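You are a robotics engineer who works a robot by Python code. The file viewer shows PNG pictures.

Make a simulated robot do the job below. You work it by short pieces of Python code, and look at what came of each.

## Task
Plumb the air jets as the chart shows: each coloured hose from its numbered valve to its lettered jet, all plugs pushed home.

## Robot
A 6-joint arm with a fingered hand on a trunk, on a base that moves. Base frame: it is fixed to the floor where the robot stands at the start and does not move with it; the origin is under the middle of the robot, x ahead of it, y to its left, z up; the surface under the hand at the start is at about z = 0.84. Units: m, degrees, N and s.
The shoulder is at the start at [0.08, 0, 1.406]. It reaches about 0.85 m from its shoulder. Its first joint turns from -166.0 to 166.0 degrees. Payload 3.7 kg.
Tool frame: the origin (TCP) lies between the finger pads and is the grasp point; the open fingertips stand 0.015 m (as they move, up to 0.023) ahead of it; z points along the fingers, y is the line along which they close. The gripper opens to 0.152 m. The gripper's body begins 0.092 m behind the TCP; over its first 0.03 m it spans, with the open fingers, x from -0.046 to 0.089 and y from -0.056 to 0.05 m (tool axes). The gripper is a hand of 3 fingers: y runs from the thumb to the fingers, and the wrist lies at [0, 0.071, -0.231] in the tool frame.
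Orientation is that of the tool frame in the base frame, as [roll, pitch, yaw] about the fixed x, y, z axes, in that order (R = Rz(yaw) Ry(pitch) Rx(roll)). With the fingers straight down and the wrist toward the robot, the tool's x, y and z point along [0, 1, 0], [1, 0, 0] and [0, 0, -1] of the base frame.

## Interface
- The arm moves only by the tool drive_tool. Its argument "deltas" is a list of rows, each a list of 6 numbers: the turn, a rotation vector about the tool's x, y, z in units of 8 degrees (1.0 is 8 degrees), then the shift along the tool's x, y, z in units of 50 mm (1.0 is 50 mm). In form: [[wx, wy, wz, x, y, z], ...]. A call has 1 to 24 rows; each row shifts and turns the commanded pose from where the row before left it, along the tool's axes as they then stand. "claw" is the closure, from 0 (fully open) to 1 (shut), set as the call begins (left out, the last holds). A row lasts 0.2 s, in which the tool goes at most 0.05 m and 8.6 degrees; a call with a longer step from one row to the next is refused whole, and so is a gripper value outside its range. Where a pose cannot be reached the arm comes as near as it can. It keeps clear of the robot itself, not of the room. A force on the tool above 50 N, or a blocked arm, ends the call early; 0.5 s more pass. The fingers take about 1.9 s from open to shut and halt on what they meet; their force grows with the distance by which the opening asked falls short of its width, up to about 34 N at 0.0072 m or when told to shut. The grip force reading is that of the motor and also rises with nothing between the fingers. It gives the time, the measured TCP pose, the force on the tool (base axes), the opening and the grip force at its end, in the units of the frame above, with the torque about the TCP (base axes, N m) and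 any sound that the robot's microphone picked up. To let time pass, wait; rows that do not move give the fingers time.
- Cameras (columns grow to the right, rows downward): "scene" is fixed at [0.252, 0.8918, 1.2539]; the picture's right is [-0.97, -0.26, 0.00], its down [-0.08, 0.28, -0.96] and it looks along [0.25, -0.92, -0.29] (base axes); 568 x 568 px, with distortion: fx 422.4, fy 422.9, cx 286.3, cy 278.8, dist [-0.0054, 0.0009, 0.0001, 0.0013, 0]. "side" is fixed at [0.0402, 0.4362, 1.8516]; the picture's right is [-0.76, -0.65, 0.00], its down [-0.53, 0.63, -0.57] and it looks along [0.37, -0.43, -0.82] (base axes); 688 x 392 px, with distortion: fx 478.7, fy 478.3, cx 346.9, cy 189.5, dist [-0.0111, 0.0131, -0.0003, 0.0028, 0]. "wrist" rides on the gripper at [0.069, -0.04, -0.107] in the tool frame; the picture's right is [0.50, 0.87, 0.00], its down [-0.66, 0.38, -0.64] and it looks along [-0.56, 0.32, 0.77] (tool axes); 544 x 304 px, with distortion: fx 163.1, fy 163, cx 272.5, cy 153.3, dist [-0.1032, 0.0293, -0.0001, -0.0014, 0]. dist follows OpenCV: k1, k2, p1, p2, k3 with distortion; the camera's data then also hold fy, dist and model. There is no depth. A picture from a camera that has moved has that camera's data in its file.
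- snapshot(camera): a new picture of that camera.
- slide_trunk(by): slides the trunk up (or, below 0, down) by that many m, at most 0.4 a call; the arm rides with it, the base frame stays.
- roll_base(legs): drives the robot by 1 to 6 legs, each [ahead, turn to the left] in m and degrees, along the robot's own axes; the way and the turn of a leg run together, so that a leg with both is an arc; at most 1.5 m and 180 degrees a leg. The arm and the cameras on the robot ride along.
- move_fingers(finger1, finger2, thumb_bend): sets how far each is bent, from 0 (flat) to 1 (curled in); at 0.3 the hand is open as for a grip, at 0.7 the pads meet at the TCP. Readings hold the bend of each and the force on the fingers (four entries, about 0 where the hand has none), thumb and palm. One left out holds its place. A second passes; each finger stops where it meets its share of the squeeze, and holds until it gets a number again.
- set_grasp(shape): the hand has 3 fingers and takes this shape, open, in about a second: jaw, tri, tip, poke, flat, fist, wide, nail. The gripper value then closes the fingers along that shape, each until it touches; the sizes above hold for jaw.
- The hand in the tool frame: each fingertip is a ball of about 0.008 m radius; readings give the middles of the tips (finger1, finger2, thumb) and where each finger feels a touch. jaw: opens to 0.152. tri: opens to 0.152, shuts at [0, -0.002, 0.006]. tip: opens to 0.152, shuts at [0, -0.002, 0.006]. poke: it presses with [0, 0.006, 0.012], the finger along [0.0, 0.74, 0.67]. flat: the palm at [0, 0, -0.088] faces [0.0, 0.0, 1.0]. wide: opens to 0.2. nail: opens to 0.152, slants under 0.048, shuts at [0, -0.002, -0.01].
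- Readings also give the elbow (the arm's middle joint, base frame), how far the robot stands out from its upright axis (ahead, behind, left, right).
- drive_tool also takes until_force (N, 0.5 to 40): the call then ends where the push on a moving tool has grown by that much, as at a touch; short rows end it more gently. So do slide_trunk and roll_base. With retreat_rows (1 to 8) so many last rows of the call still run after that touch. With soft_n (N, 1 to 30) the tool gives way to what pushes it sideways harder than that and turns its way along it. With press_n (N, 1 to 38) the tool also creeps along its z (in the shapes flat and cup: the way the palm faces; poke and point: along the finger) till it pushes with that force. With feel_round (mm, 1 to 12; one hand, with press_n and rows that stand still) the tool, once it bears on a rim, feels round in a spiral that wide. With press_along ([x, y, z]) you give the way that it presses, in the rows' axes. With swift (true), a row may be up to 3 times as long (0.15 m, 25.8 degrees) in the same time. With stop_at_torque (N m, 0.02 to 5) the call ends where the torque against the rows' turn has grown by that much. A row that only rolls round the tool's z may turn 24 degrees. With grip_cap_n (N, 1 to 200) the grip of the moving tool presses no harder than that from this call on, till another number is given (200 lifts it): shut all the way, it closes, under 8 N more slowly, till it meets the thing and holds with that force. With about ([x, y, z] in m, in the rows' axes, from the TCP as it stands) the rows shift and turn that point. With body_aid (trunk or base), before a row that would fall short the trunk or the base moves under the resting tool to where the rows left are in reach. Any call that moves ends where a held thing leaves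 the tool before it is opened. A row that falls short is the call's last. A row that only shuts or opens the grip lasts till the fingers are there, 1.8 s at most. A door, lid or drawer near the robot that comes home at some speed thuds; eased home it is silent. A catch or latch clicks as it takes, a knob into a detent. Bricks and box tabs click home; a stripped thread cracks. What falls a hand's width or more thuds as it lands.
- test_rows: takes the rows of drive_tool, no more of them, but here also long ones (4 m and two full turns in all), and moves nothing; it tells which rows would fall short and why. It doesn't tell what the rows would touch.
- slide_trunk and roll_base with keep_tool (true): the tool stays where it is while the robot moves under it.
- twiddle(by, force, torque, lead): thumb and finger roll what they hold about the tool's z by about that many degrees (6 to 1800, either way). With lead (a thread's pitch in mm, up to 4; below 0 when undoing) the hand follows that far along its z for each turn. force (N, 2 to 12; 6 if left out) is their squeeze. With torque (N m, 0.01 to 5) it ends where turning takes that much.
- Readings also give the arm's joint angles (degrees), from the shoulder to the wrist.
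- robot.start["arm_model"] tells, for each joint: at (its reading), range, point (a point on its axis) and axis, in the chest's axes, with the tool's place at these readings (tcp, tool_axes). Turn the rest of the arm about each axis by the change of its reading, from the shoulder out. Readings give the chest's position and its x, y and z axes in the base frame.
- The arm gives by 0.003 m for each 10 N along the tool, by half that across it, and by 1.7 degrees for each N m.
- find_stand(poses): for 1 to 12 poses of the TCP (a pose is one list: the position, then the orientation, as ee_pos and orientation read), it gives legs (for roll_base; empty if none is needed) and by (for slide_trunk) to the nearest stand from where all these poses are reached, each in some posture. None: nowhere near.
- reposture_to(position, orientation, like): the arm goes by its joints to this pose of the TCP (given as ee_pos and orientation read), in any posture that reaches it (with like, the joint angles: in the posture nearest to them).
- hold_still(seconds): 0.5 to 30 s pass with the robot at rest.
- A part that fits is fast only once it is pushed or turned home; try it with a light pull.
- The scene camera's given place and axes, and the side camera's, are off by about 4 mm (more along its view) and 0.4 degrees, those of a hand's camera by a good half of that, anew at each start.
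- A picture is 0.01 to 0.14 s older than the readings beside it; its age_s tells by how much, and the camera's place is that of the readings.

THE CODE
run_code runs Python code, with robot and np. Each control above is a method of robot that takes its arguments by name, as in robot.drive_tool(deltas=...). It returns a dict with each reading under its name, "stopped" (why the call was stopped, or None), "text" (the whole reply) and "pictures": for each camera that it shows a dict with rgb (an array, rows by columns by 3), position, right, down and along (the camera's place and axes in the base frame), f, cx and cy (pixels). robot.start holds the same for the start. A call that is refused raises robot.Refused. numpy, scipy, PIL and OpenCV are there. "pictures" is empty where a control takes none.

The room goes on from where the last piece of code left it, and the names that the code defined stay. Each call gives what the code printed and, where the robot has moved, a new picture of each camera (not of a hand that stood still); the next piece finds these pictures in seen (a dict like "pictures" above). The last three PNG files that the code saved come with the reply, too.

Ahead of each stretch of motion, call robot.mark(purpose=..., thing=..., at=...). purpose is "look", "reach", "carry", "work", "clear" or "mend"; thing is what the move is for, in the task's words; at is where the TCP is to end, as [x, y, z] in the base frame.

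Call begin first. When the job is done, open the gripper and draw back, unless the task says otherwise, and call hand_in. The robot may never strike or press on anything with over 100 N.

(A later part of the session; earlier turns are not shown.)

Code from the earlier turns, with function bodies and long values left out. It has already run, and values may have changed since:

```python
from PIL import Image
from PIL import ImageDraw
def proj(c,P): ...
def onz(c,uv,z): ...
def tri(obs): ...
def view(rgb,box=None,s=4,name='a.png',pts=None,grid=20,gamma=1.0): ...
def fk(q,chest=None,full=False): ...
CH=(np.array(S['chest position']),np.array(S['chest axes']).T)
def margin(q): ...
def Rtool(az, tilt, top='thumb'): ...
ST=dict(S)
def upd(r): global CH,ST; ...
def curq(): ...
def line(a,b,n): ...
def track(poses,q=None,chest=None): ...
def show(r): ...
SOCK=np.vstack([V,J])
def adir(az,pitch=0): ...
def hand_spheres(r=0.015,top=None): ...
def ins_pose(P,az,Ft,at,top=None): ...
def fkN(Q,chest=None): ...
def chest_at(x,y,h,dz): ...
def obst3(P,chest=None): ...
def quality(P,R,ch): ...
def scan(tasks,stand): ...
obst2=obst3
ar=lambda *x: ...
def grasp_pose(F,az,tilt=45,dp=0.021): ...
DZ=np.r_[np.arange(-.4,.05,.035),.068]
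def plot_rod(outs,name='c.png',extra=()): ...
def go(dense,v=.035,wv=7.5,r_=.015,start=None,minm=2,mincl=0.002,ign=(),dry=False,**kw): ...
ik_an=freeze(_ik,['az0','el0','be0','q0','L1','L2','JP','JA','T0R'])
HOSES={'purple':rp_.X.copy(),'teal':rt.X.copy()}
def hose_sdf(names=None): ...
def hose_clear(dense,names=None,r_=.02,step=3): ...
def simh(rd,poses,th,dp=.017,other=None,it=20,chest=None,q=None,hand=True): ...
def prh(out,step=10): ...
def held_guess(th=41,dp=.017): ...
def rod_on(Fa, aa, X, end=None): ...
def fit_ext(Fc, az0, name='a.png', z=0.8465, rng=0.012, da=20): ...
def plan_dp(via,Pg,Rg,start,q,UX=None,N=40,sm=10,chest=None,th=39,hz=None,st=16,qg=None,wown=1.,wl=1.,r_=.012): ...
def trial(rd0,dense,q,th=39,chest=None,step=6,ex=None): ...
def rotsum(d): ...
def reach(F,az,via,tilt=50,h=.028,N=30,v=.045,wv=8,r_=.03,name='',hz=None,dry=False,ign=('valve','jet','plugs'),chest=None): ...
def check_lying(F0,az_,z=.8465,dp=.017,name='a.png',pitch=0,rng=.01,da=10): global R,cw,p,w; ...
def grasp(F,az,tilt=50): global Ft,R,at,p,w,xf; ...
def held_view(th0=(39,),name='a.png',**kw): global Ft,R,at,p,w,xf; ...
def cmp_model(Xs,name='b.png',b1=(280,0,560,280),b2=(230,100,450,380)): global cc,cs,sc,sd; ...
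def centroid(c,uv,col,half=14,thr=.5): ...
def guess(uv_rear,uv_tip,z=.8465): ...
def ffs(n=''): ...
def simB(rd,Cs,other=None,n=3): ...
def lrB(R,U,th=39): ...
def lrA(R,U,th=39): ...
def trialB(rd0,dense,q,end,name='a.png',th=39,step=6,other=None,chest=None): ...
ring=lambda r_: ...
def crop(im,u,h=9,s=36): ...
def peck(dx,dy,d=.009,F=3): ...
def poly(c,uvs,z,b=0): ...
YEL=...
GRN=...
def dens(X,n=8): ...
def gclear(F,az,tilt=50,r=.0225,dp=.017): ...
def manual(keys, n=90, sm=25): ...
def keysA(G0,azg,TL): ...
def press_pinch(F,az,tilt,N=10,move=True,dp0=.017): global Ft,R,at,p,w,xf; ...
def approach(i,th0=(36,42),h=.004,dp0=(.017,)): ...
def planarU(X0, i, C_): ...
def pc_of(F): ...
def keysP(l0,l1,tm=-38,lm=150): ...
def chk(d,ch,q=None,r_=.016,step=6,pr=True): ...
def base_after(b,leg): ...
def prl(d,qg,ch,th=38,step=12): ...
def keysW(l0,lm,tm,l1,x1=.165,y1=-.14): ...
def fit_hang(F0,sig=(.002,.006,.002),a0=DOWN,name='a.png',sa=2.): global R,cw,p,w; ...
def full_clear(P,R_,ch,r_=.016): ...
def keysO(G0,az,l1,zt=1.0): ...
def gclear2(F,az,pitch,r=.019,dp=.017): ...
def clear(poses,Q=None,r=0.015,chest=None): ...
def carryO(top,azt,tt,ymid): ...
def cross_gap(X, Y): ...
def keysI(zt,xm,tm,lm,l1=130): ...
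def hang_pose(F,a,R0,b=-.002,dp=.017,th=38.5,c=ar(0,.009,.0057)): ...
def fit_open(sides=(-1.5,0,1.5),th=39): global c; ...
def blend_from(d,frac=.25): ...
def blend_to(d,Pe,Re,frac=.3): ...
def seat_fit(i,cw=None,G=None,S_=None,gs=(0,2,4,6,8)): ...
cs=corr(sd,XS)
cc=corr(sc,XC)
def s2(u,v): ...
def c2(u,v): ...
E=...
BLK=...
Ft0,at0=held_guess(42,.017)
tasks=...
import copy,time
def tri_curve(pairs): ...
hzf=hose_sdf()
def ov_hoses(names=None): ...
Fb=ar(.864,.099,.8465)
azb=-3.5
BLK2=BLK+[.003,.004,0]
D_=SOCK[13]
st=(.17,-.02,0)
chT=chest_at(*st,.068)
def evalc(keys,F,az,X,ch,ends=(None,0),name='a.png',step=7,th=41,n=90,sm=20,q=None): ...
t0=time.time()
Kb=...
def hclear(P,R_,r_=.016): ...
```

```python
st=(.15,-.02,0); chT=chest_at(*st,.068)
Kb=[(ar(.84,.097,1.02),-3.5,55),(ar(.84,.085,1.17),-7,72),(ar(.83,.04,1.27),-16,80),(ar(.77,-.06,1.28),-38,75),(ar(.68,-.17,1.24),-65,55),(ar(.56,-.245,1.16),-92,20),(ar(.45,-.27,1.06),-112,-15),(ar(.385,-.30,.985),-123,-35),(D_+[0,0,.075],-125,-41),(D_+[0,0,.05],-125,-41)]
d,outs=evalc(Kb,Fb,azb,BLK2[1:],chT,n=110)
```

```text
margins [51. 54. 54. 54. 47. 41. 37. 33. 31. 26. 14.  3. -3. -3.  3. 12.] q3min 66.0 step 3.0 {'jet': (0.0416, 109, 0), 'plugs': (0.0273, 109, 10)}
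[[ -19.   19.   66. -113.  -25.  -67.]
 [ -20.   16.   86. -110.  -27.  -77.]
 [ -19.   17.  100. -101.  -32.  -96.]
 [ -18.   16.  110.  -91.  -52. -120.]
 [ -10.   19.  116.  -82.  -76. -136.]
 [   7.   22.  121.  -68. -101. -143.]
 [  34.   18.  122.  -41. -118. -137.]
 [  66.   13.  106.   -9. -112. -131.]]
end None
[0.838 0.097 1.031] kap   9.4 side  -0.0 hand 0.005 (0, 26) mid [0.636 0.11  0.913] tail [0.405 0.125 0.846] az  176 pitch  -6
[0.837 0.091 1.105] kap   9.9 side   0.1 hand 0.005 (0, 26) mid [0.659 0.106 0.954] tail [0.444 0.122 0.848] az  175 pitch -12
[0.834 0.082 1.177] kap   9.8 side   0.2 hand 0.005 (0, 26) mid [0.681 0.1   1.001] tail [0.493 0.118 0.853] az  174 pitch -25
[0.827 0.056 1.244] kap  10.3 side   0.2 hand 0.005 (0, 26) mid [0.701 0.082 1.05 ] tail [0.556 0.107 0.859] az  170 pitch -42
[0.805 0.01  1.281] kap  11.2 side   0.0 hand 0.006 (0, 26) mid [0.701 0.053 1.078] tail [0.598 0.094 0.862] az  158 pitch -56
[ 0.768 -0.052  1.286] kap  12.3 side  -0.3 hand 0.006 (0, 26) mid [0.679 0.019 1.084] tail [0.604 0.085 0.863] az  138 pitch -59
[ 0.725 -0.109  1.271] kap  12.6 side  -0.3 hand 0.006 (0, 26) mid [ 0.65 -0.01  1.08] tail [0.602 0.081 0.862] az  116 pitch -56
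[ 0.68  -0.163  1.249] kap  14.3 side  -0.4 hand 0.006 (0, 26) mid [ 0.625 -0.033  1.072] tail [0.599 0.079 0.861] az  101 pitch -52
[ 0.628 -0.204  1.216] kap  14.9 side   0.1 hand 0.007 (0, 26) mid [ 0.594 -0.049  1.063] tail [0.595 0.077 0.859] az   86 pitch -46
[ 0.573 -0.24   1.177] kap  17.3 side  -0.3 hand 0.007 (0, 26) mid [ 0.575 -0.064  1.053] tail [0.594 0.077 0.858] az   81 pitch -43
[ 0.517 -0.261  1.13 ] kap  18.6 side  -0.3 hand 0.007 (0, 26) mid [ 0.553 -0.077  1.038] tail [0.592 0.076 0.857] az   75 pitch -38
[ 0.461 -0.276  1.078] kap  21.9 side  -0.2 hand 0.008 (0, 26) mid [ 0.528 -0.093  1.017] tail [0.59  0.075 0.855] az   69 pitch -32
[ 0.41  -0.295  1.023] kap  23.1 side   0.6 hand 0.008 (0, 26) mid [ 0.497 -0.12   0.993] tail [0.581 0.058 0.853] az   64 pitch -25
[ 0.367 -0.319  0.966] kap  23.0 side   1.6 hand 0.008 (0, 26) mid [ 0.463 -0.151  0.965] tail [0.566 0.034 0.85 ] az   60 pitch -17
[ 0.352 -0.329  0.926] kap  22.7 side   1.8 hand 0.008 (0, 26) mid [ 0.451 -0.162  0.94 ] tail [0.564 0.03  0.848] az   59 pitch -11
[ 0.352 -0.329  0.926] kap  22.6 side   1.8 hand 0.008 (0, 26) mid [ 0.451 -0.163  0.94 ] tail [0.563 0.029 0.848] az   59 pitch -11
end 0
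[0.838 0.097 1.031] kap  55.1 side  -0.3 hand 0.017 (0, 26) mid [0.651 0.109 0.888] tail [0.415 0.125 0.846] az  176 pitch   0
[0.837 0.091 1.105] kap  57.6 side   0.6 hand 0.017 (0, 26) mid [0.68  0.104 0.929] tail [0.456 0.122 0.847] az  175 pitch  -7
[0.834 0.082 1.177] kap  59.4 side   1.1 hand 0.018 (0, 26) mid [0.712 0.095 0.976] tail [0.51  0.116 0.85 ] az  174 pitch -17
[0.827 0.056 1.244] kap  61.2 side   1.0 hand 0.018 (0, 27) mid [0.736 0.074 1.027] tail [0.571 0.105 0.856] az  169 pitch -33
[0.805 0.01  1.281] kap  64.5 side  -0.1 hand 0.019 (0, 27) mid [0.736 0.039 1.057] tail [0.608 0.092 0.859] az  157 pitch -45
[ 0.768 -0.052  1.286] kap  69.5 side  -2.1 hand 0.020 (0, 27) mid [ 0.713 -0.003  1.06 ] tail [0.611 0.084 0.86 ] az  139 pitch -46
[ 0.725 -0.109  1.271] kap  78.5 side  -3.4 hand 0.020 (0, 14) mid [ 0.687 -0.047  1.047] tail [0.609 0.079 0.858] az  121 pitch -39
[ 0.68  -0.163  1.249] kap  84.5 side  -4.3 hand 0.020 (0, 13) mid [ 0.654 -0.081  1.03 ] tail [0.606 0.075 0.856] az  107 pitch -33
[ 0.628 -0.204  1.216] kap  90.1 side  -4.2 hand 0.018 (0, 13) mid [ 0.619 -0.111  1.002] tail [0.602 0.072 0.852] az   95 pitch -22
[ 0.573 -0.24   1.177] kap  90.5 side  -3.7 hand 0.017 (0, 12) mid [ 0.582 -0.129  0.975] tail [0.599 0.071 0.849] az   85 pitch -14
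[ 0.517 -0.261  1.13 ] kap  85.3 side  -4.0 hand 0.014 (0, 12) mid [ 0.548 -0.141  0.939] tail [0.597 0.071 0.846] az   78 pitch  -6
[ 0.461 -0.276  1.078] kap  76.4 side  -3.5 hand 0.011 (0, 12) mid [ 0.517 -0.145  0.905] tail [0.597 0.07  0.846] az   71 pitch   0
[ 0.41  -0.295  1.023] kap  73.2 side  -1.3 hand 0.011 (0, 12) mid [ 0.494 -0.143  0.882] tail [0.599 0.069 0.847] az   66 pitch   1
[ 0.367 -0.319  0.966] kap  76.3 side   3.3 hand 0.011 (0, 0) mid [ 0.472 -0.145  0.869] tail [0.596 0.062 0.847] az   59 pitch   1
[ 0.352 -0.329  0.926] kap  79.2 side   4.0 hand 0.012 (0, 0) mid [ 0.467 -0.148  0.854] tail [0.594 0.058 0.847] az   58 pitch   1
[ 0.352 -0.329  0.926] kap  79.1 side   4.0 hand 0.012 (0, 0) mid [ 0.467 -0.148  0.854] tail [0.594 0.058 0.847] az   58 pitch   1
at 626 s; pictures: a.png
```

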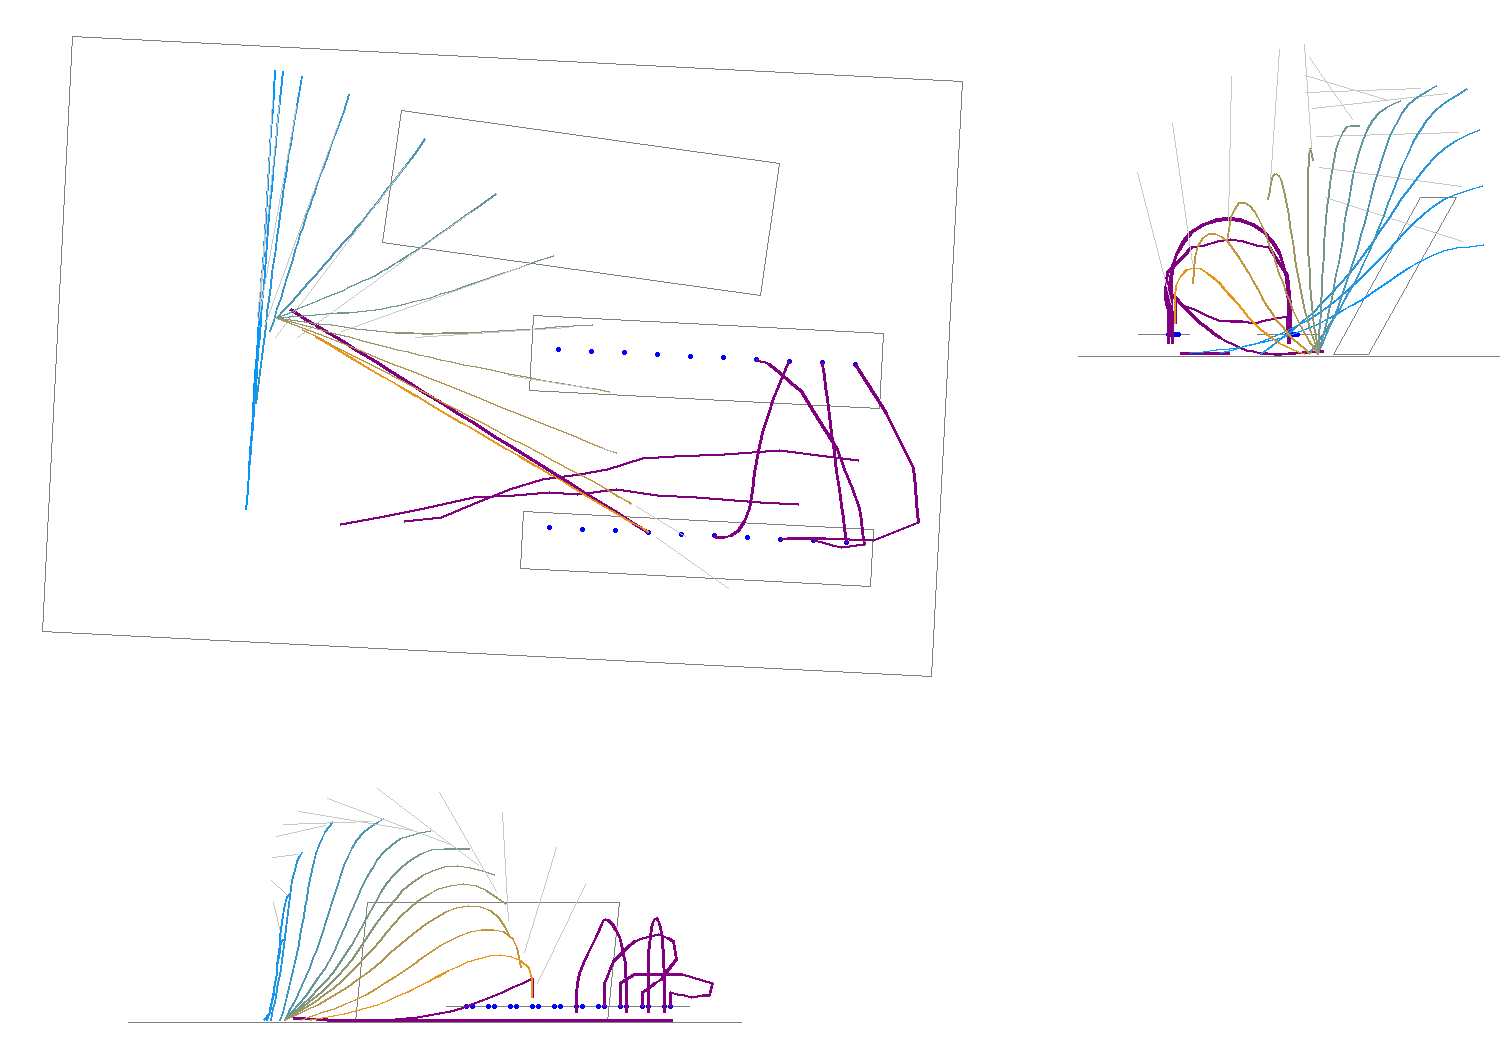

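```python
Kb=[(ar(.84,.097,1.00),-3.5,55),(ar(.84,.08,1.16),-8,72),(ar(.815,.02,1.265),-22,80),(ar(.745,-.11,1.285),-52,78),(ar(.645,-.245,1.24),-82,62),(ar(.53,-.31,1.16),-101,30),(ar(.44,-.31,1.06),-115,-8),(ar(.38,-.315,.98),-123,-33),(D_+[0,0,.075],-125,-41),(D_+[0,0,.05],-125,-41)]
d,outs=evalc(Kb,Fb,azb,BLK2[1:],chT,n=110)
print([hclear(*x)[:2] for x in d[60::5]])
# second half: pick of the tail and valve 6
Ft0,at0=held_guess(39,.017)
tasks=[('pick',)+grasp_pose(Fb,azb,50,.017),('D',)+ins_pose(SOCK[13]+[0,0,-.012],235,*held_guess(48,.016))]+[('tail %d'%a,)+grasp_pose(D_*[1,1,0]+adir(a)*.41+[0,0,.8465],a,50,.017) for a in (45,55,65)]+[('V6 %d'%l,)+ins_pose(SOCK[5]+[0,0,-.012],l,Ft0,at0) for l in (90,110)]+[('V6 hover',)+ins_pose(SOCK[5]+[0,0,.08],100,Ft0,at0)]
for st in [(.15,-.02,0),(.1,-.02,0),(.05,-.05,0),(.1,-.1,10),(.05,-.1,10)]:
    print(st); scan(tasks,st)
```

```text
26) mid [0.632 0.11  0.9  ] tail [0.398 0.126 0.846] az  176 pitch  -2
[0.837 0.089 1.088] kap   9.5 side   0.1 hand 0.005 (0, 26) mid [0.654 0.105 0.941] tail [0.435 0.123 0.847] az  175 pitch  -9
[0.833 0.078 1.163] kap   9.6 side   0.3 hand 0.005 (0, 26) mid [0.676 0.098 0.991] tail [0.482 0.118 0.852] az  174 pitch -22
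[0.82  0.046 1.23 ] kap  10.0 side   0.4 hand 0.005 (0, 26) mid [0.69  0.079 1.039] tail [0.534 0.109 0.857] az  169 pitch -38
[ 0.796 -0.002  1.275] kap  10.7 side   0.3 hand 0.006 (0, 26) mid [0.693 0.048 1.072] tail [0.583 0.092 0.861] az  158 pitch -53
[ 0.762 -0.067  1.288] kap  11.4 side   0.0 hand 0.006 (0, 26) mid [0.681 0.007 1.082] tail [0.604 0.074 0.863] az  139 pitch -59
[ 0.723 -0.131  1.285] kap  12.2 side  -0.2 hand 0.006 (0, 26) mid [ 0.664 -0.033  1.083] tail [0.615 0.054 0.863] az  119 pitch -59
[ 0.68  -0.192  1.266] kap  13.1 side  -0.4 hand 0.006 (0, 26) mid [ 0.643 -0.07   1.074] tail [0.615 0.043 0.862] az  103 pitch -54
[ 0.633 -0.246  1.241] kap  14.6 side  -0.3 hand 0.006 (0, 26) mid [ 0.62  -0.103  1.063] tail [0.614 0.03  0.86 ] az   92 pitch -48
[ 0.577 -0.284  1.203] kap  16.6 side  -0.4 hand 0.007 (0, 26) mid [ 0.591 -0.121  1.048] tail [0.611 0.028 0.859] az   82 pitch -42
[ 0.52  -0.311  1.157] kap  18.6 side  -0.4 hand 0.007 (0, 26) mid [ 0.563 -0.135  1.033] tail [0.608 0.024 0.857] az   74 pitch -36
[ 0.465 -0.317  1.099] kap  18.4 side  -0.2 hand 0.007 (0, 26) mid [ 0.536 -0.138  1.017] tail [0.605 0.023 0.854] az   66 pitch -29
[ 0.414 -0.32   1.036] kap  21.3 side  -0.3 hand 0.008 (0, 26) mid [ 0.509 -0.147  0.994] tail [0.603 0.023 0.853] az   61 pitch -24
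[ 0.369 -0.326  0.97 ] kap  23.0 side  -0.2 hand 0.008 (0, 26) mid [ 0.477 -0.164  0.965] tail [0.594 0.013 0.85 ] az   56 pitch -17
[ 0.352 -0.329  0.926] kap  22.6 side  -0.1 hand 0.008 (0, 26) mid [ 0.464 -0.171  0.94 ] tail [0.592 0.011 0.848] az   54 pitch -11
[ 0.352 -0.329  0.926] kap  22.5 side  -0.1 hand 0.008 (0, 26) mid [ 0.464 -0.171  0.94 ] tail [0.592 0.011 0.848] az   54 pitch -11
end 0
[0.838 0.097 1.011] kap  50.9 side  -0.3 hand 0.015 (0, 26) mid [0.644 0.11  0.879] tail [0.405 0.126 0.847] az  176 pitch   0
[0.837 0.089 1.088] kap  54.6 side   0.8 hand 0.016 (0, 26) mid [0.672 0.103 0.919] tail [0.444 0.123 0.846] az  175 pitch  -6
[0.833 0.078 1.163] kap  58.0 side   1.5 hand 0.017 (0, 26) mid [0.705 0.093 0.965] tail [0.498 0.117 0.849] az  173 pitch -14
[0.82  0.046 1.23 ] kap  60.1 side   2.0 hand 0.018 (0, 27) mid [0.723 0.068 1.015] tail [0.55  0.106 0.854] az  167 pitch -29
[ 0.796 -0.002  1.275] kap  63.0 side   1.3 hand 0.019 (0, 27) mid [0.727 0.03  1.051] tail [0.594 0.088 0.859] az  156 pitch -42
[ 0.762 -0.067  1.288] kap  65.5 side  -0.2 hand 0.019 (0, 27) mid [ 0.71  -0.019  1.061] tail [0.612 0.069 0.86 ] az  138 pitch -47
[ 0.723 -0.131  1.285] kap  69.0 side  -1.7 hand 0.020 (0, 27) mid [ 0.688 -0.067  1.06 ] tail [0.621 0.05  0.86 ] az  119 pitch -46
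[ 0.68  -0.192  1.266] kap  74.0 side  -2.5 hand 0.021 (0, 14) mid [ 0.66  -0.111  1.045] tail [0.622 0.035 0.858] az  104 pitch -39
[ 0.633 -0.246  1.241] kap  79.1 side  -2.5 hand 0.021 (0, 14) mid [ 0.629 -0.147  1.027] tail [0.621 0.021 0.856] az   92 pitch -33
[ 0.577 -0.284  1.203] kap  86.7 side  -3.1 hand 0.020 (0, 13) mid [ 0.592 -0.169  0.999] tail [0.617 0.019 0.853] az   82 pitch -23
[ 0.52  -0.311  1.157] kap  90.7 side  -3.0 hand 0.018 (0, 13) mid [ 0.556 -0.182  0.967] tail [0.614 0.018 0.849] az   74 pitch -14
[ 0.465 -0.317  1.099] kap  86.1 side  -2.7 hand 0.014 (0, 12) mid [ 0.522 -0.189  0.919] tail [0.613 0.017 0.846] az   66 pitch  -2
[ 0.414 -0.32   1.036] kap  73.0 side  -4.9 hand 0.010 (0, 12) mid [ 0.498 -0.189  0.876] tail [0.614 0.016 0.847] az   62 pitch   2
[ 0.369 -0.326  0.97 ] kap  60.9 side -12.3 hand 0.007 (0, 12) mid [ 0.49 -0.19  0.85] tail [0.614 0.016 0.847] az   62 pitch   1
[ 0.352 -0.329  0.926] kap  54.2 side -18.5 hand 0.005 (0, 12) mid [ 0.49  -0.19   0.843] tail [0.614 0.017 0.847] az   62 pitch   1
[ 0.352 -0.329  0.926] kap  54.4 side -18.6 hand 0.005 (0, 12) mid [ 0.49  -0.19   0.843] tail [0.614 0.017 0.847] az   62 pitch   1
[(0.318, 3), (0.277, 0), (0.234, 0), (0.192, 0), (0.158, 0), (0.133, 12), (0.1, 31), (0.068, 34), (0.038, 35), (0.02, 36)]
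(0.15, -0.02, 0)
  pick                   dz -0.19..-0.05 best 31 at -0.08 [-19.  22.  61.  73.  23. 108.]
  D                      dz -0.05..+0.07 best 31 at +0.07 [  83.   24.   54.    5.  -83. -139.]
  tail 45                dz -0.15..+0.02 best 18 at -0.08 [ 36.   2.  90.  90. -81.  91.]
  tail 55                dz -0.15..+0.07 best 24 at -0.05 [ 35.  -2.  86.  90. -90.  84.]
  tail 65                dz -0.15..+0.07 best 16 at +0.07 [ 36.   4.  49.  83. -99.  53.]
  V6 90                  dz -0.05..+0.07 best 33 at +0.07 [ 41.  25.  56.   1. -82.  49.]
  V6 110                 dz -0.05..+0.07 best 30 at +0.07 [ 45.  20.  64.   0. -85.  25.]
  V6 hover               dz +0.07..+0.07 best 10 at +0.07 [  43.   20.   83.    1. -105.   37.]
(0.1, -0.02, 0)
  pick                   dz -0.19..-0.08 best 31 at -0.12 [-17.  31.  53.  75.  21. 106.]
  D                      dz -0.05..+0.07 best 29 at +0.07 [  76.   26.   50.    6.  -81. -133.]
  tail 45                dz -0.15..+0.02 best 18 at -0.08 [ 31.   9.  80.  90. -76.  89.]
  tail 55                dz -0.15..+0.02 best 24 at -0.05 [ 30.   5.  78.  91. -85.  83.]
  tail 65                dz -0.15..+0.07 best 20 at +0.02 [ 30.   5.  61.  88. -95.  66.]
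  V6 90                  dz -0.08..+0.07 best 27 at +0.02 [ 37.  31.  56.   1. -87.  53.]
  V6 110                 dz -0.05..+0.07 best 29 at +0.07 [ 40.  28.  50.   1. -79.  30.]
  V6 hover               dz +0.02..+0.07 best 15 at +0.07 [  38.   27.   72.    1. -100.   42.]
(0.05, -0.05, 0)
  pick                   dz -0.26..-0.15 best 25 at -0.19 [-18.  43.  45.  87.  22.  93.]
  D                      dz -0.05..+0.07 best 32 at +0.07 [  69.   22.   55.    7.  -82. -125.]
  tail 45                dz -0.15..-0.01 best 18 at -0.08 [ 23.  15.  72.  91. -68.  87.]
  tail 55                dz -0.15..+0.02 best 24 at -0.05 [ 22.  11.  70.  92. -77.  81.]
  tail 65                dz -0.15..+0.02 best 21 at +0.02 [ 21.  12.  52.  92. -87.  64.]
  V6 90                  dz -0.08..+0.02 best 24 at -0.01 [ 31.  36.  54.   1. -91.  59.]
  V6 110                 dz -0.08..+0.07 best 27 at +0.02 [ 34.  31.  56.   1. -88.  36.]
  V6 hover               dz +0.02..+0.07 best 18 at +0.07 [ 32.  32.  63.   1. -96.  48.]
(0.1, -0.1, 10)
  pick                   dz -0.22..-0.12 best 31 at -0.15 [-14.  36.  52. -93. -28. -86.]
  D                      dz -0.01..+0.07 best 26 at +0.07 [  84.   12.   71.    6.  -88. -129.]
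  tail 45                dz -0.12..+0.02 best 18 at -0.05 [ 31.   5.  78.  93. -66.  82.]
  tail 55                dz -0.15..+0.07 best 24 at -0.01 [ 29.   2.  73.  94. -74.  75.]
  tail 65                dz -0.15..+0.07 best 21 at +0.02 [ 28.   0.  67.  93. -83.  67.]
  V6 90                  dz -0.05..+0.07 best 34 at +0.07 [ 40.  25.  55.   1. -81.  60.]
  V6 110                 dz -0.05..+0.07 best 30 at +0.07 [ 43.  19.  65.   1. -85.  37.]
  V6 hover               dz +0.07..+0.07 best 10 at +0.07 [  41.   21.   83.    1. -104.   49.]
(0.05, -0.1, 10)
  pick                   dz -0.26..-0.19 best 25 at -0.22 [-12.  46.  47.  97.  26.  82.]
  D                      dz -0.01..+0.07 best 28 at +0.07 [  76.   15.   67.    7.  -86. -122.]
  tail 45                dz -0.12..+0.02 best 18 at -0.05 [ 28.  14.  65.  95. -64.  78.]
  tail 55                dz -0.15..+0.02 best 24 at -0.01 [ 26.  11.  61.  96. -72.  72.]
  tail 65                dz -0.15..+0.02 best 21 at +0.02 [ 25.   9.  55.  94. -81.  64.]
  V6 90                  dz -0.08..+0.07 best 29 at +0.02 [ 37.  33.  52.   1. -85.  63.]
  V6 110                 dz -0.05..+0.07 best 27 at +0.07 [ 40.  30.  48.   1. -78.  40.]
  V6 hover               dz +0.02..+0.07 best 16 at +0.07 [ 38.  29.  69.   1. -99.  52.]
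at 626 s; pictures: a.png
```

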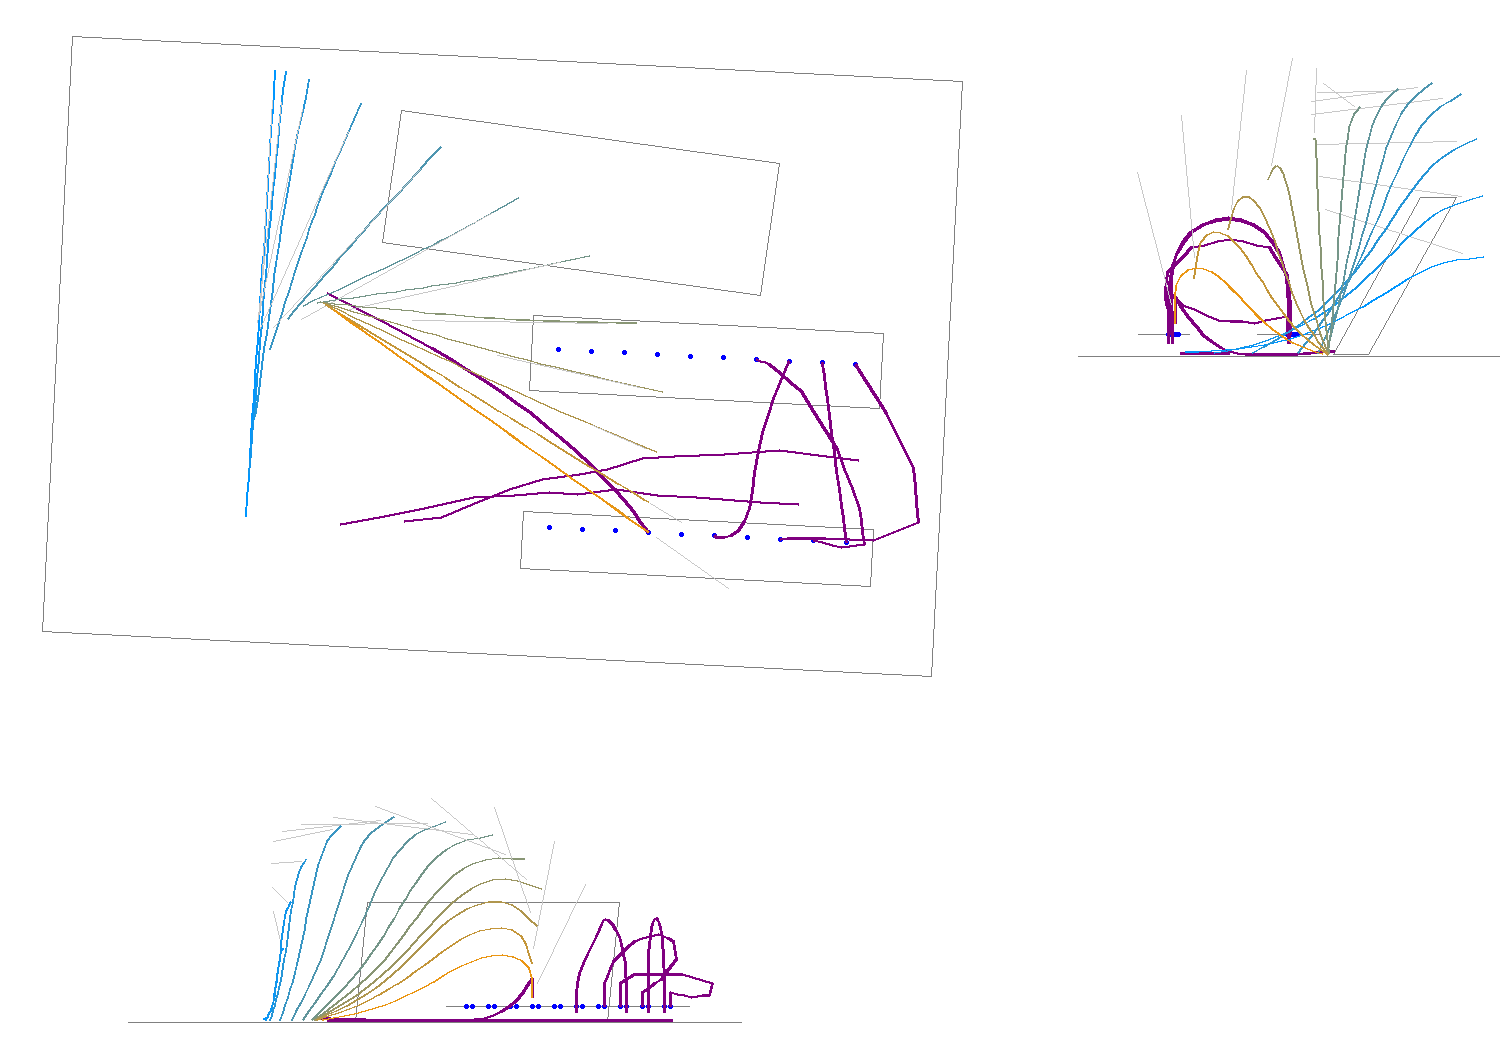

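```python
st=(.12,-.03,0); chT=chest_at(*st,.068)
Kb=[(ar(.845,.098,1.03),-3.5,50),(ar(.835,.08,1.15),-8,68),(ar(.795,.01,1.24),-24,76),(ar(.715,-.12,1.255),-54,75),(ar(.615,-.26,1.22),-84,62),(ar(.505,-.335,1.155),-103,34),(ar(.425,-.335,1.06),-116,-5),(ar(.375,-.322,.98),-123,-32),(D_+[0,0,.075],-125,-41),(D_+[0,0,.05],-125,-41)]
d,outs=evalc(Kb,Fb,azb,BLK2[1:],chT,n=110,step=12,ends=(None,))
print([hclear(*x)[:2] for x in d[60::5]])
B=(CH[0][0],CH[0][1],np.degrees(np.arctan2(CH[1][1,0],CH[1][0,0]))); print(B)
from scipy.optimize import least_squares
def legs_to(goal,B0=None):
    B0=B0 or (CH[0][0],CH[0][1],np.degrees(np.arctan2(CH[1][1,0],CH[1][0,0])))
    def f(x):
        b=base_after(base_after(B0,(x[0],x[1])),(x[2],x[3])); return [(b[0]-goal[0])*1e3,(b[1]-goal[1])*1e3,(b[2]-goal[2]),(abs(x[0])-abs(x[2]))*10]
    dx,dy=goal[0]-B0[0],goal[1]-B0[1]; L=np.hypot(dx,dy); ang=(np.degrees(np.arctan2(dy,dx))-B0[2]+180)%360-180
    if abs(ang)>90: L=-L; ang=(ang+360)%360-180
    o=least_squares(f,[L/2,2*ang,L/2,-2*ang+goal[2]-B0[2]]); return [[round(float(o.x[0]),3),round(float(o.x[1]),1)],[round(float(o.x[2]),3),round(float(o.x[3]),1)]]
print(legs_to((.12,-.03,0)),legs_to((.12,-.03,15)),legs_to((.12,-.03,30)))
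```

```text
margins [57. 59. 54. 47. 45. 37. 25. 11.  4. 17.] q3min 59.0 step 3.0 {'jet': (0.0416, 109, 0), 'plugs': (0.0273, 109, 10)}
[[ -18.   27.   59.  -99.  -22.  -81.]
 [ -21.   19.   93. -102.  -39.  -95.]
 [ -14.   18.  102. -103.  -67. -115.]
 [   9.   20.  109.  -84.  -90. -129.]
 [  56.   16.  108.  -24. -111. -128.]]
end None
[0.844 0.098 1.041] kap  11.0 side  -0.0 hand 0.006 (0, 26) mid [0.643 0.111 0.923] tail [0.415 0.125 0.847] az  176 pitch  -7
[0.827 0.073 1.163] kap  10.3 side   0.3 hand 0.005 (0, 26) mid [0.667 0.096 0.993] tail [0.474 0.119 0.852] az  173 pitch -23
[ 0.782 -0.001  1.247] kap  10.8 side   0.4 hand 0.006 (0, 26) mid [0.665 0.052 1.052] tail [0.529 0.102 0.859] az  160 pitch -43
[ 0.717 -0.106  1.261] kap  11.4 side   0.3 hand 0.006 (0, 26) mid [ 0.637 -0.011  1.065] tail [0.547 0.082 0.861] az  134 pitch -49
[ 0.647 -0.209  1.242] kap  12.7 side   0.3 hand 0.006 (0, 26) mid [ 0.605 -0.078  1.056] tail [0.556 0.054 0.859] az  110 pitch -45
[ 0.563 -0.295  1.2  ] kap  15.4 side   0.5 hand 0.007 (0, 26) mid [ 0.566 -0.132  1.04 ] tail [0.557 0.026 0.858] az   93 pitch -39
[ 0.472 -0.339  1.127] kap  17.8 side   0.5 hand 0.007 (0, 26) mid [ 0.523 -0.16   1.017] tail [0.553 0.013 0.854] az   81 pitch -29
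[ 0.392 -0.336  1.019] kap  17.2 side  -0.1 hand 0.007 (0, 26) mid [ 0.486 -0.166  0.996] tail [0.55  0.013 0.851] az   72 pitch -22
[ 0.352 -0.329  0.926] kap  15.4 side   1.0 hand 0.007 (0, 26) mid [ 0.447 -0.172  0.961] tail [0.546 0.013 0.848] az   62 pitch -12
[ 0.352 -0.329  0.926] kap  15.4 side   1.1 hand 0.007 (0, 26) mid [ 0.446 -0.171  0.961] tail [0.546 0.013 0.848] az   62 pitch -12
[(0.282, 3), (0.242, 0), (0.201, 0), (0.163, 0), (0.13, 0), (0.105, 12), (0.08, 31), (0.056, 33), (0.035, 34), (0.02, 36)]
(np.float64(-0.2066), np.float64(-0.3082), np.float64(2.590594796222453))
[[0.232, 77.0], [0.232, -79.6]] [[0.226, 69.4], [0.226, -57.0]] [[0.223, 61.7], [0.223, -34.3]]
at 626 s; pictures: a.png
```

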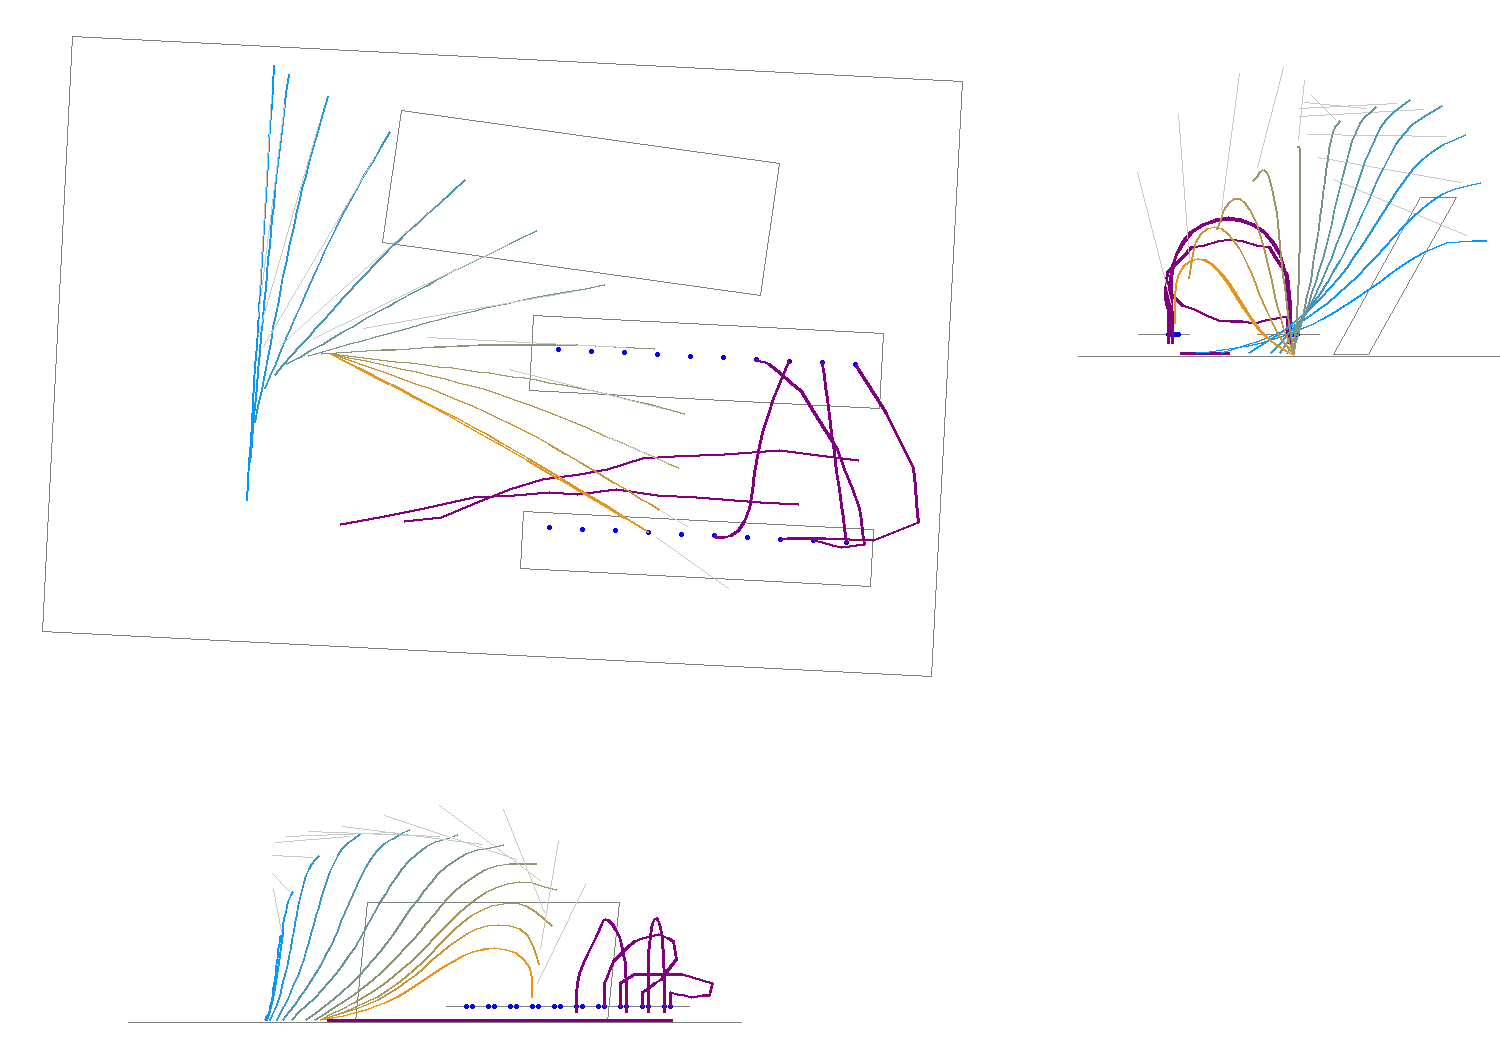

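```python
def ip(i,l,th,dz=-.012): return ins_pose(SOCK[i]+[0,0,dz],l,*held_guess(th,.016))
def gp(x,y,az): return grasp_pose(ar(x,y,.8465),az,50,.017)
TASK={'blk':gp(.864,.099,-3.5),'wht':gp(.773,.193,-1),'red':gp(.862,.22,-2),'blu':gp(.858,.268,-1),'grn':gp(.368,.02,100),'yel':gp(.371,-.05,97),
'tl55':gp(.57,.03,57),'tlB':gp(.58,.10,55),'tl115':gp(.40,-.02,114),'tl130':gp(.31,-.05,130),
'D':ip(13,235,46),'B':ip(11,235,46),'A':ip(10,235,46),'Ah':ip(10,235,40,.05),'G225':ip(16,225,39),'G128':ip(16,128,39),'E225':ip(14,225,39),'E128':ip(14,128,39),'C128':ip(12,128,39),'C128h':ip(12,128,39,.05),
'V6':ip(5,95,39),'V4':ip(3,95,39),'V2':ip(1,95,39),'V5':ip(4,311,46),'V3':ip(2,313,46),'V1':ip(0,313,46)}
print(' '*18+' '.join('%5s'%k for k in TASK))
for st in [(.12,-.03,0),(.12,-.1,0),(.06,-.1,0),(.0,-.1,0),(.12,-.17,0),(.06,-.17,0),(.0,-.17,0),(.1,-.24,0),(.04,-.24,0)]:
    print('%-18s'%str(st)+' '.join('%5d'%max(quality(*t,chest_at(*st,dz))[0] for dz in DZ) for t in TASK.values()))
```

```text
blk   wht   red   blu   grn   yel  tl55   tlB tl115 tl130     D     B     A    Ah  G225  G128  E225  E128  C128 C128h    V6    V4    V2    V5    V3    V1
(0.12, -0.03, 0)     31    31    29    28   -17   -21    23    31   -21   -99    30    24    23    10    28    24    32    22    24    10    31    29    27   -99     0     6
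(0.12, -0.1, 0)      29    31    25    18   -21   -19    23    31   -18   -20    24    23    23    11    32    22    26    24     3     3    29    27    26     1     6    13
(0.06, -0.1, 0)      23    30    15   -99     1   -23    23    31   -23   -20    27    24    24    10    34    23    27    23    12    11    25    33    32   -99     9    15
(0.0, -0.1, 0)       13    22   -99   -99   -22   -23    23    31   -99   -99    30    26    26    11    26    24    29    22    23     9    26    26    29   -99   -99   -99
(0.12, -0.17, 0)     28    28    16   -99     6   -23    23    31     0   -14    23    24    21    13    26    24    24     4   -29   -31    27    26    26     7    13    20
(0.06, -0.17, 0)     17    24   -99   -99     9     1    23    31   -21   -18    24    25    26    11    27    23    24    12    -5    -3    33    31    31    10    14    16
(0.0, -0.17, 0)     -99    15   -99   -99     9     1    23    31   -28   -24    26    26    26    10    29    22    25    23    22    10    27    29    29   -99   -99     9
(0.1, -0.24, 0)      18    17   -99   -99    16     9    23    31     3   -15    24     9    -5   -11    24     6    24   -22   -20   -20    27    27    28    15    21    25
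(0.04, -0.24, 0)    -99     5   -99   -99    16    12    23    31     2   -19    25    20    10     9    24    18    23     2     4     3    34    34    30    12    16    18
at 626 s; pictures: none, as the robot has not moved
```

```python
def jpath(qa,qb,n=60,chest=None,ex=None):
    t=np.linspace(0,1,n)[:,None]; t=t if ex is None else t**np.array(ex)
    P,Rr,_=fkN(qa+(qb-qa)*t,chest); return list(zip(P,Rr))
def sweep(q,legs,dz,B0=None,r_=.016):
    b=B0 or (CH[0][0],CH[0][1],np.degrees(np.arctan2(CH[1][1,0],CH[1][0,0]))); hp,hr=hand_spheres(r_); best={}; tr=[]
    for L in legs:
        for t in np.linspace(0,1,15):
            bb=base_after(b,(L[0]*t,L[1]*t)); ch=chest_at(*bb,dz); P,Rr,pts=fk(q,ch,True); A=np.vstack([hp@Rr.T+P,pts[2],pts[3]]); rr=np.r_[hr,.06,.05]
            o=obst3(A,ch); o['hoses']=hzf(A); tr.append(P)
            for k,v in o.items(): best[k]=min(best.get(k,9),round(float((v-rr).min()),3))
        b=base_after(b,L)
    return {k:v for k,v in best.items() if v<.15},np.round(b,3),np.round(tr[::5],2).tolist()
st=(.12,-.03,15); chT=chest_at(*st,.068); legs=legs_to(st)
Rt=Rtool(-3.5,50); sol=ik_an(ar(.74,.09,1.19),Rt,chT); print(np.round(sol))
qt=min(sol,key=lambda x:np.abs(x[3:]-[-95,-30,-85]).sum())
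d=blend_from(jpath(curq(),qt),.3); print(np.round([x[0] for x in d[::8]],3)); print(rotsum(d),min(hose_clear(d)))
print(sweep(qt,legs,.068),legs)
print(go(d,v=.045,wv=8.3,dry=True) is not None)
```

```text
[[  -4.   13.  115.  146.   44.   26.]
 [  -4.   13.  115.  -34.  -44. -154.]]
[[ 0.262 -0.483  1.015]
 [ 0.323 -0.45   1.05 ]
 [ 0.363 -0.407  1.082]
 [ 0.385 -0.364  1.103]
 [ 0.396 -0.332  1.116]
 [ 0.402 -0.315  1.126]
 [ 0.409 -0.313  1.143]
 [ 0.42  -0.321  1.175]]
209.80794675633197 (0.026, 0)
Traceback (most recent call last):
  File "code328", line 18, in <module>
    print(sweep(qt,legs,.068),legs)
          ~~~~~^^^^^^^^^^^^^^
  File "code328", line 9, in sweep
    bb=base_after(b,(L[0]*t,L[1]*t)); ch=chest_at(*bb,dz); P,Rr,pts=fk(q,ch,True); A=np.vstack([hp@Rr.T+P,pts[2],pts[3]]); rr=np.r_[hr,.06,.05]
                                                           ^^^^^^^^
ValueError: too many values to unpack (expected 3)
at 626 s; pictures: none, as the robot has not moved
```

```python
def sweep(q,legs,dz,B0=None,r_=.016):
    b=B0 or (CH[0][0],CH[0][1],np.degrees(np.arctan2(CH[1][1,0],CH[1][0,0]))); hp,hr=hand_spheres(r_); best={}; tr=[]
    for L in legs:
        for t in np.linspace(0,1,15):
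            bb=base_after(b,(L[0]*t,L[1]*t)); ch=chest_at(*bb,dz); P,Rr,pts=fk(q,ch,True)[:3]; A=np.vstack([hp@Rr.T+P,pts[2],pts[3]]); rr=np.r_[hr,.06,.05]
            o=obst3(A,ch); o['hoses']=hzf(A); tr.append(P)
            for k,v in o.items(): best[k]=min(best.get(k,9),round(float((v-rr).min()),3))
        b=base_after(b,L)
    return {k:v for k,v in best.items() if v<.15},np.round(b,3),np.round(tr[::5]+[tr[-1]],2).tolist()
Rt=Rtool(-3.5,52); sol=ik_an(ar(.77,.125,1.13),Rt,chT); print(np.round(sol))
qt=min(sol,key=lambda x:np.abs(x[3:]-[-95,-30,-85]).sum())
d=blend_from(jpath(curq(),qt,ex=[.5,1.5,1.5,.8,1,1]),.3); print(np.round([x[0] for x in d[::8]],3)); print(rotsum(d),min(hose_clear(d)))
print(sweep(qt,legs,.068),legs)
print(go(d,v=.045,wv=8.3,dry=True) is not None)
```

```text
[[  -8.   15.   97.  123.   32.   51.]
 [  -8.   15.   97.  -57.  -32. -129.]]
[[ 0.262 -0.483  1.015]
 [ 0.328 -0.423  1.045]
 [ 0.368 -0.384  1.07 ]
 [ 0.394 -0.348  1.084]
 [ 0.41  -0.319  1.091]
 [ 0.423 -0.302  1.094]
 [ 0.437 -0.297  1.102]
 [ 0.454 -0.297  1.121]]
205.48257460362078 (0.026, 4)
({'wall': 0.137, 'chart': 0.148, 'hoses': 0.117}, array([ 0.12 , -0.03 , 14.991]), [[0.46, -0.3, 1.13], [0.47, 0.0, 1.13], [0.36, 0.28, 1.13], [0.19, 0.45, 1.13], [0.43, 0.4, 1.13], [0.64, 0.28, 1.13], [0.77, 0.12, 1.13]]) [[0.226, 69.4], [0.226, -57.0]]
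rows 26 margin 8.8 step 6.2 q3min 96 {} qend [  -8.   15.   97.  -56.  -32. -129.]
True
at 626 s; pictures: scene, wrist, side
```

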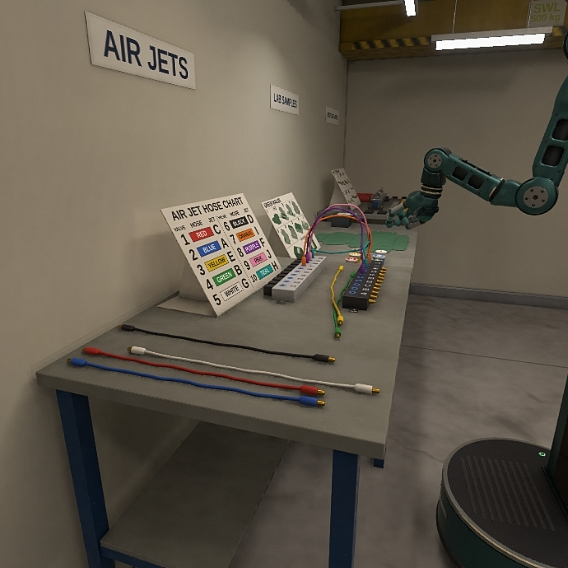

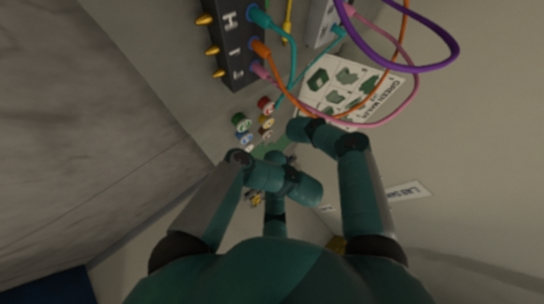

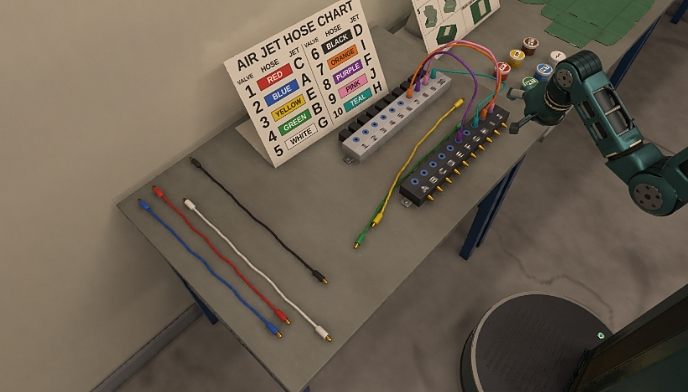

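```python
def bump(d,v,t0=.35):
    n=len(d); u=np.linspace(0,1,n); k=np.sin(np.pi*u**(np.log(.5)/np.log(t0)))
    return [(P+np.array(v)*kk,Rr) for (P,Rr),kk in zip(d,k)]
d=bump(d,(-.025,.0,.012),.3); print(min(hose_clear(d)))
Pg,Rg=grasp_pose(Fb,azb,50,.017)
robot.mark(purpose='reach',thing='far plug of the black hose',at=[float(v) for v in Pg])
r=go(d,v=.045,wv=8.3)
if r and not r['stopped']:
    r=upd(robot.roll_base(legs=legs)); show(r); print(r['text'][:300])
    B=(CH[0][0],CH[0][1],np.degrees(np.arctan2(CH[1][1,0],CH[1][0,0]))); print(B)
```

```text
(0.047, 0)
rows 26 margin 8.2 step 6.3 q3min 96 {} qend [  -8.   15.   97.  -56.  -32. -129.]
t 631.9 stop None pos [0.4641, -0.2965, 1.1311] rpy [-127.9, -0.3, -106.2] F [0.2, 0.7, -0.4] w 0.0377 ff 0.0 q [-8.2, 15.3, 0.0, 96.1, -57.2, -32.4, -128.7] chest [-0.2061, -0.3079, 1.4754]
t 638.0 stop None pos [0.772, 0.1068, 1.1305] rpy [-127.9, -0.1, -94.7] F [0.0, 0.0, -0.1] w 0.0377 ff 0.2 q [-8.2, 15.3, 0.0, 96.0, -57.3, -32.5, -128.5] chest [0.1178, -0.0373, 1.4734]
time_s: 638.0
ee_pos: [0.772, 0.1068, 1.1305]
orientation: [-127.9, -0.1, -94.7]
force: [0.0, 0.0, -0.1]
wrist_torque: [-0.03, 0.0, -0.02]
grip_width: 0.0377
finger_force: 0.2
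shape: fingers
bend: [0.64, 0.64, 1.0]
finger forces: [0.0, 0.1, 0.0, 0.0, 0.0, 0.0]
fingertips: [[0.0174, 0.0104, 0.0055], 
(np.float64(0.1178), np.float64(-0.0373), np.float64(13.909790531611613))
at 638 s; pictures: scene, wrist, side
```

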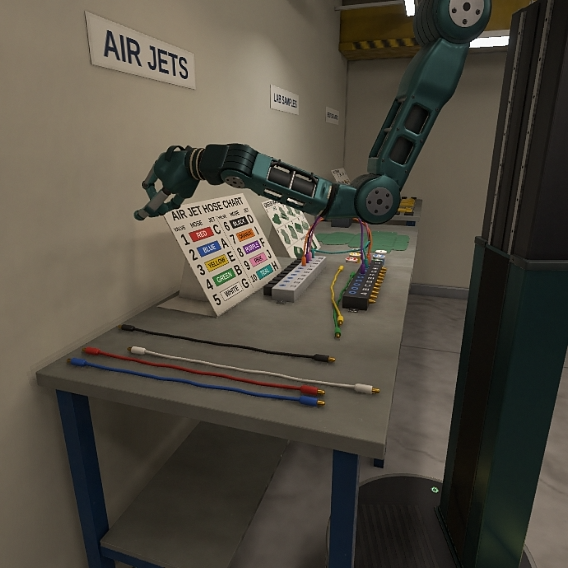

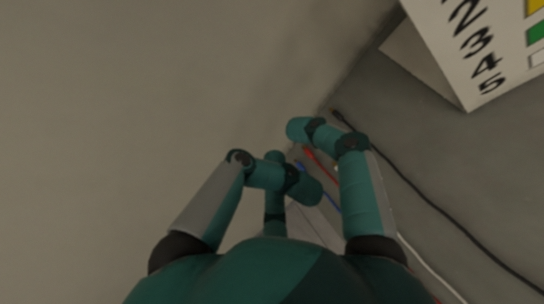

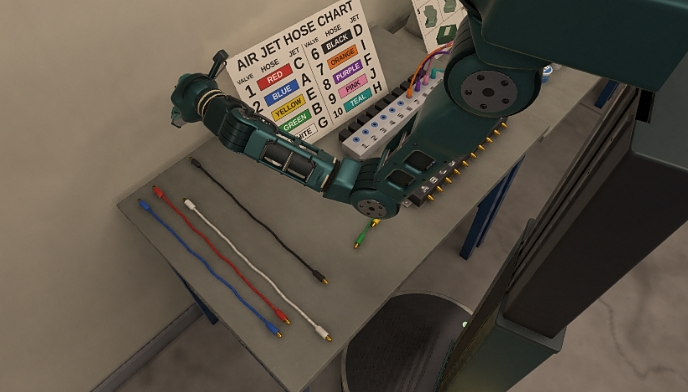

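```python
print(ST['elbow'] if 'elbow' in ST else [k for k in ST])
Pg,Rg=grasp_pose(Fb,azb,50,.017)
for dz in (-.06,-.08,-.10,-.12,-.14):
    ch=chest_at(*B,dz); q=min(ik_an(Pg,Rg,ch) or [np.full(6,np.nan)],key=lambda x:np.abs(x-curq()).sum()); print(dz,np.round(q),'elbow now',np.round(fk(curq(),ch,True)[2][2],3),'at pick',np.round(fk(q,ch,True)[2][2],3))
Fb2,azb2=check_lying(Fb,azb,rng=.014)
```

```text
[0.3124, 0.0292, 1.1528]
-0.06 [  -3.   34.   34. -135.  -30.  -41.] elbow now [0.31  0.029 1.026] at pick [0.405 0.046 1.082]
-0.08 [  -3.   31.   45. -123.  -25.  -54.] elbow now [0.31  0.029 1.006] at pick [0.39  0.042 1.05 ]
-0.1 [  -3.   29.   53. -111.  -22.  -68.] elbow now [0.31  0.029 0.986] at pick [0.382 0.039 1.023]
-0.12 [ -3.  28.  59. -98. -21. -82.] elbow now [0.31  0.029 0.966] at pick [0.376 0.038 1.   ]
-0.14 [ -3.  27.  65. -85. -21. -95.] elbow now [0.31  0.029 0.946] at pick [0.373 0.037 0.978]
plug [0.8652 0.1013 0.8465] az -3.2 score 0.41 | hand az -4.6; tips behind front 94.3, side -0.8, above axis 273.1 mm
at 638 s; pictures: a.png
```

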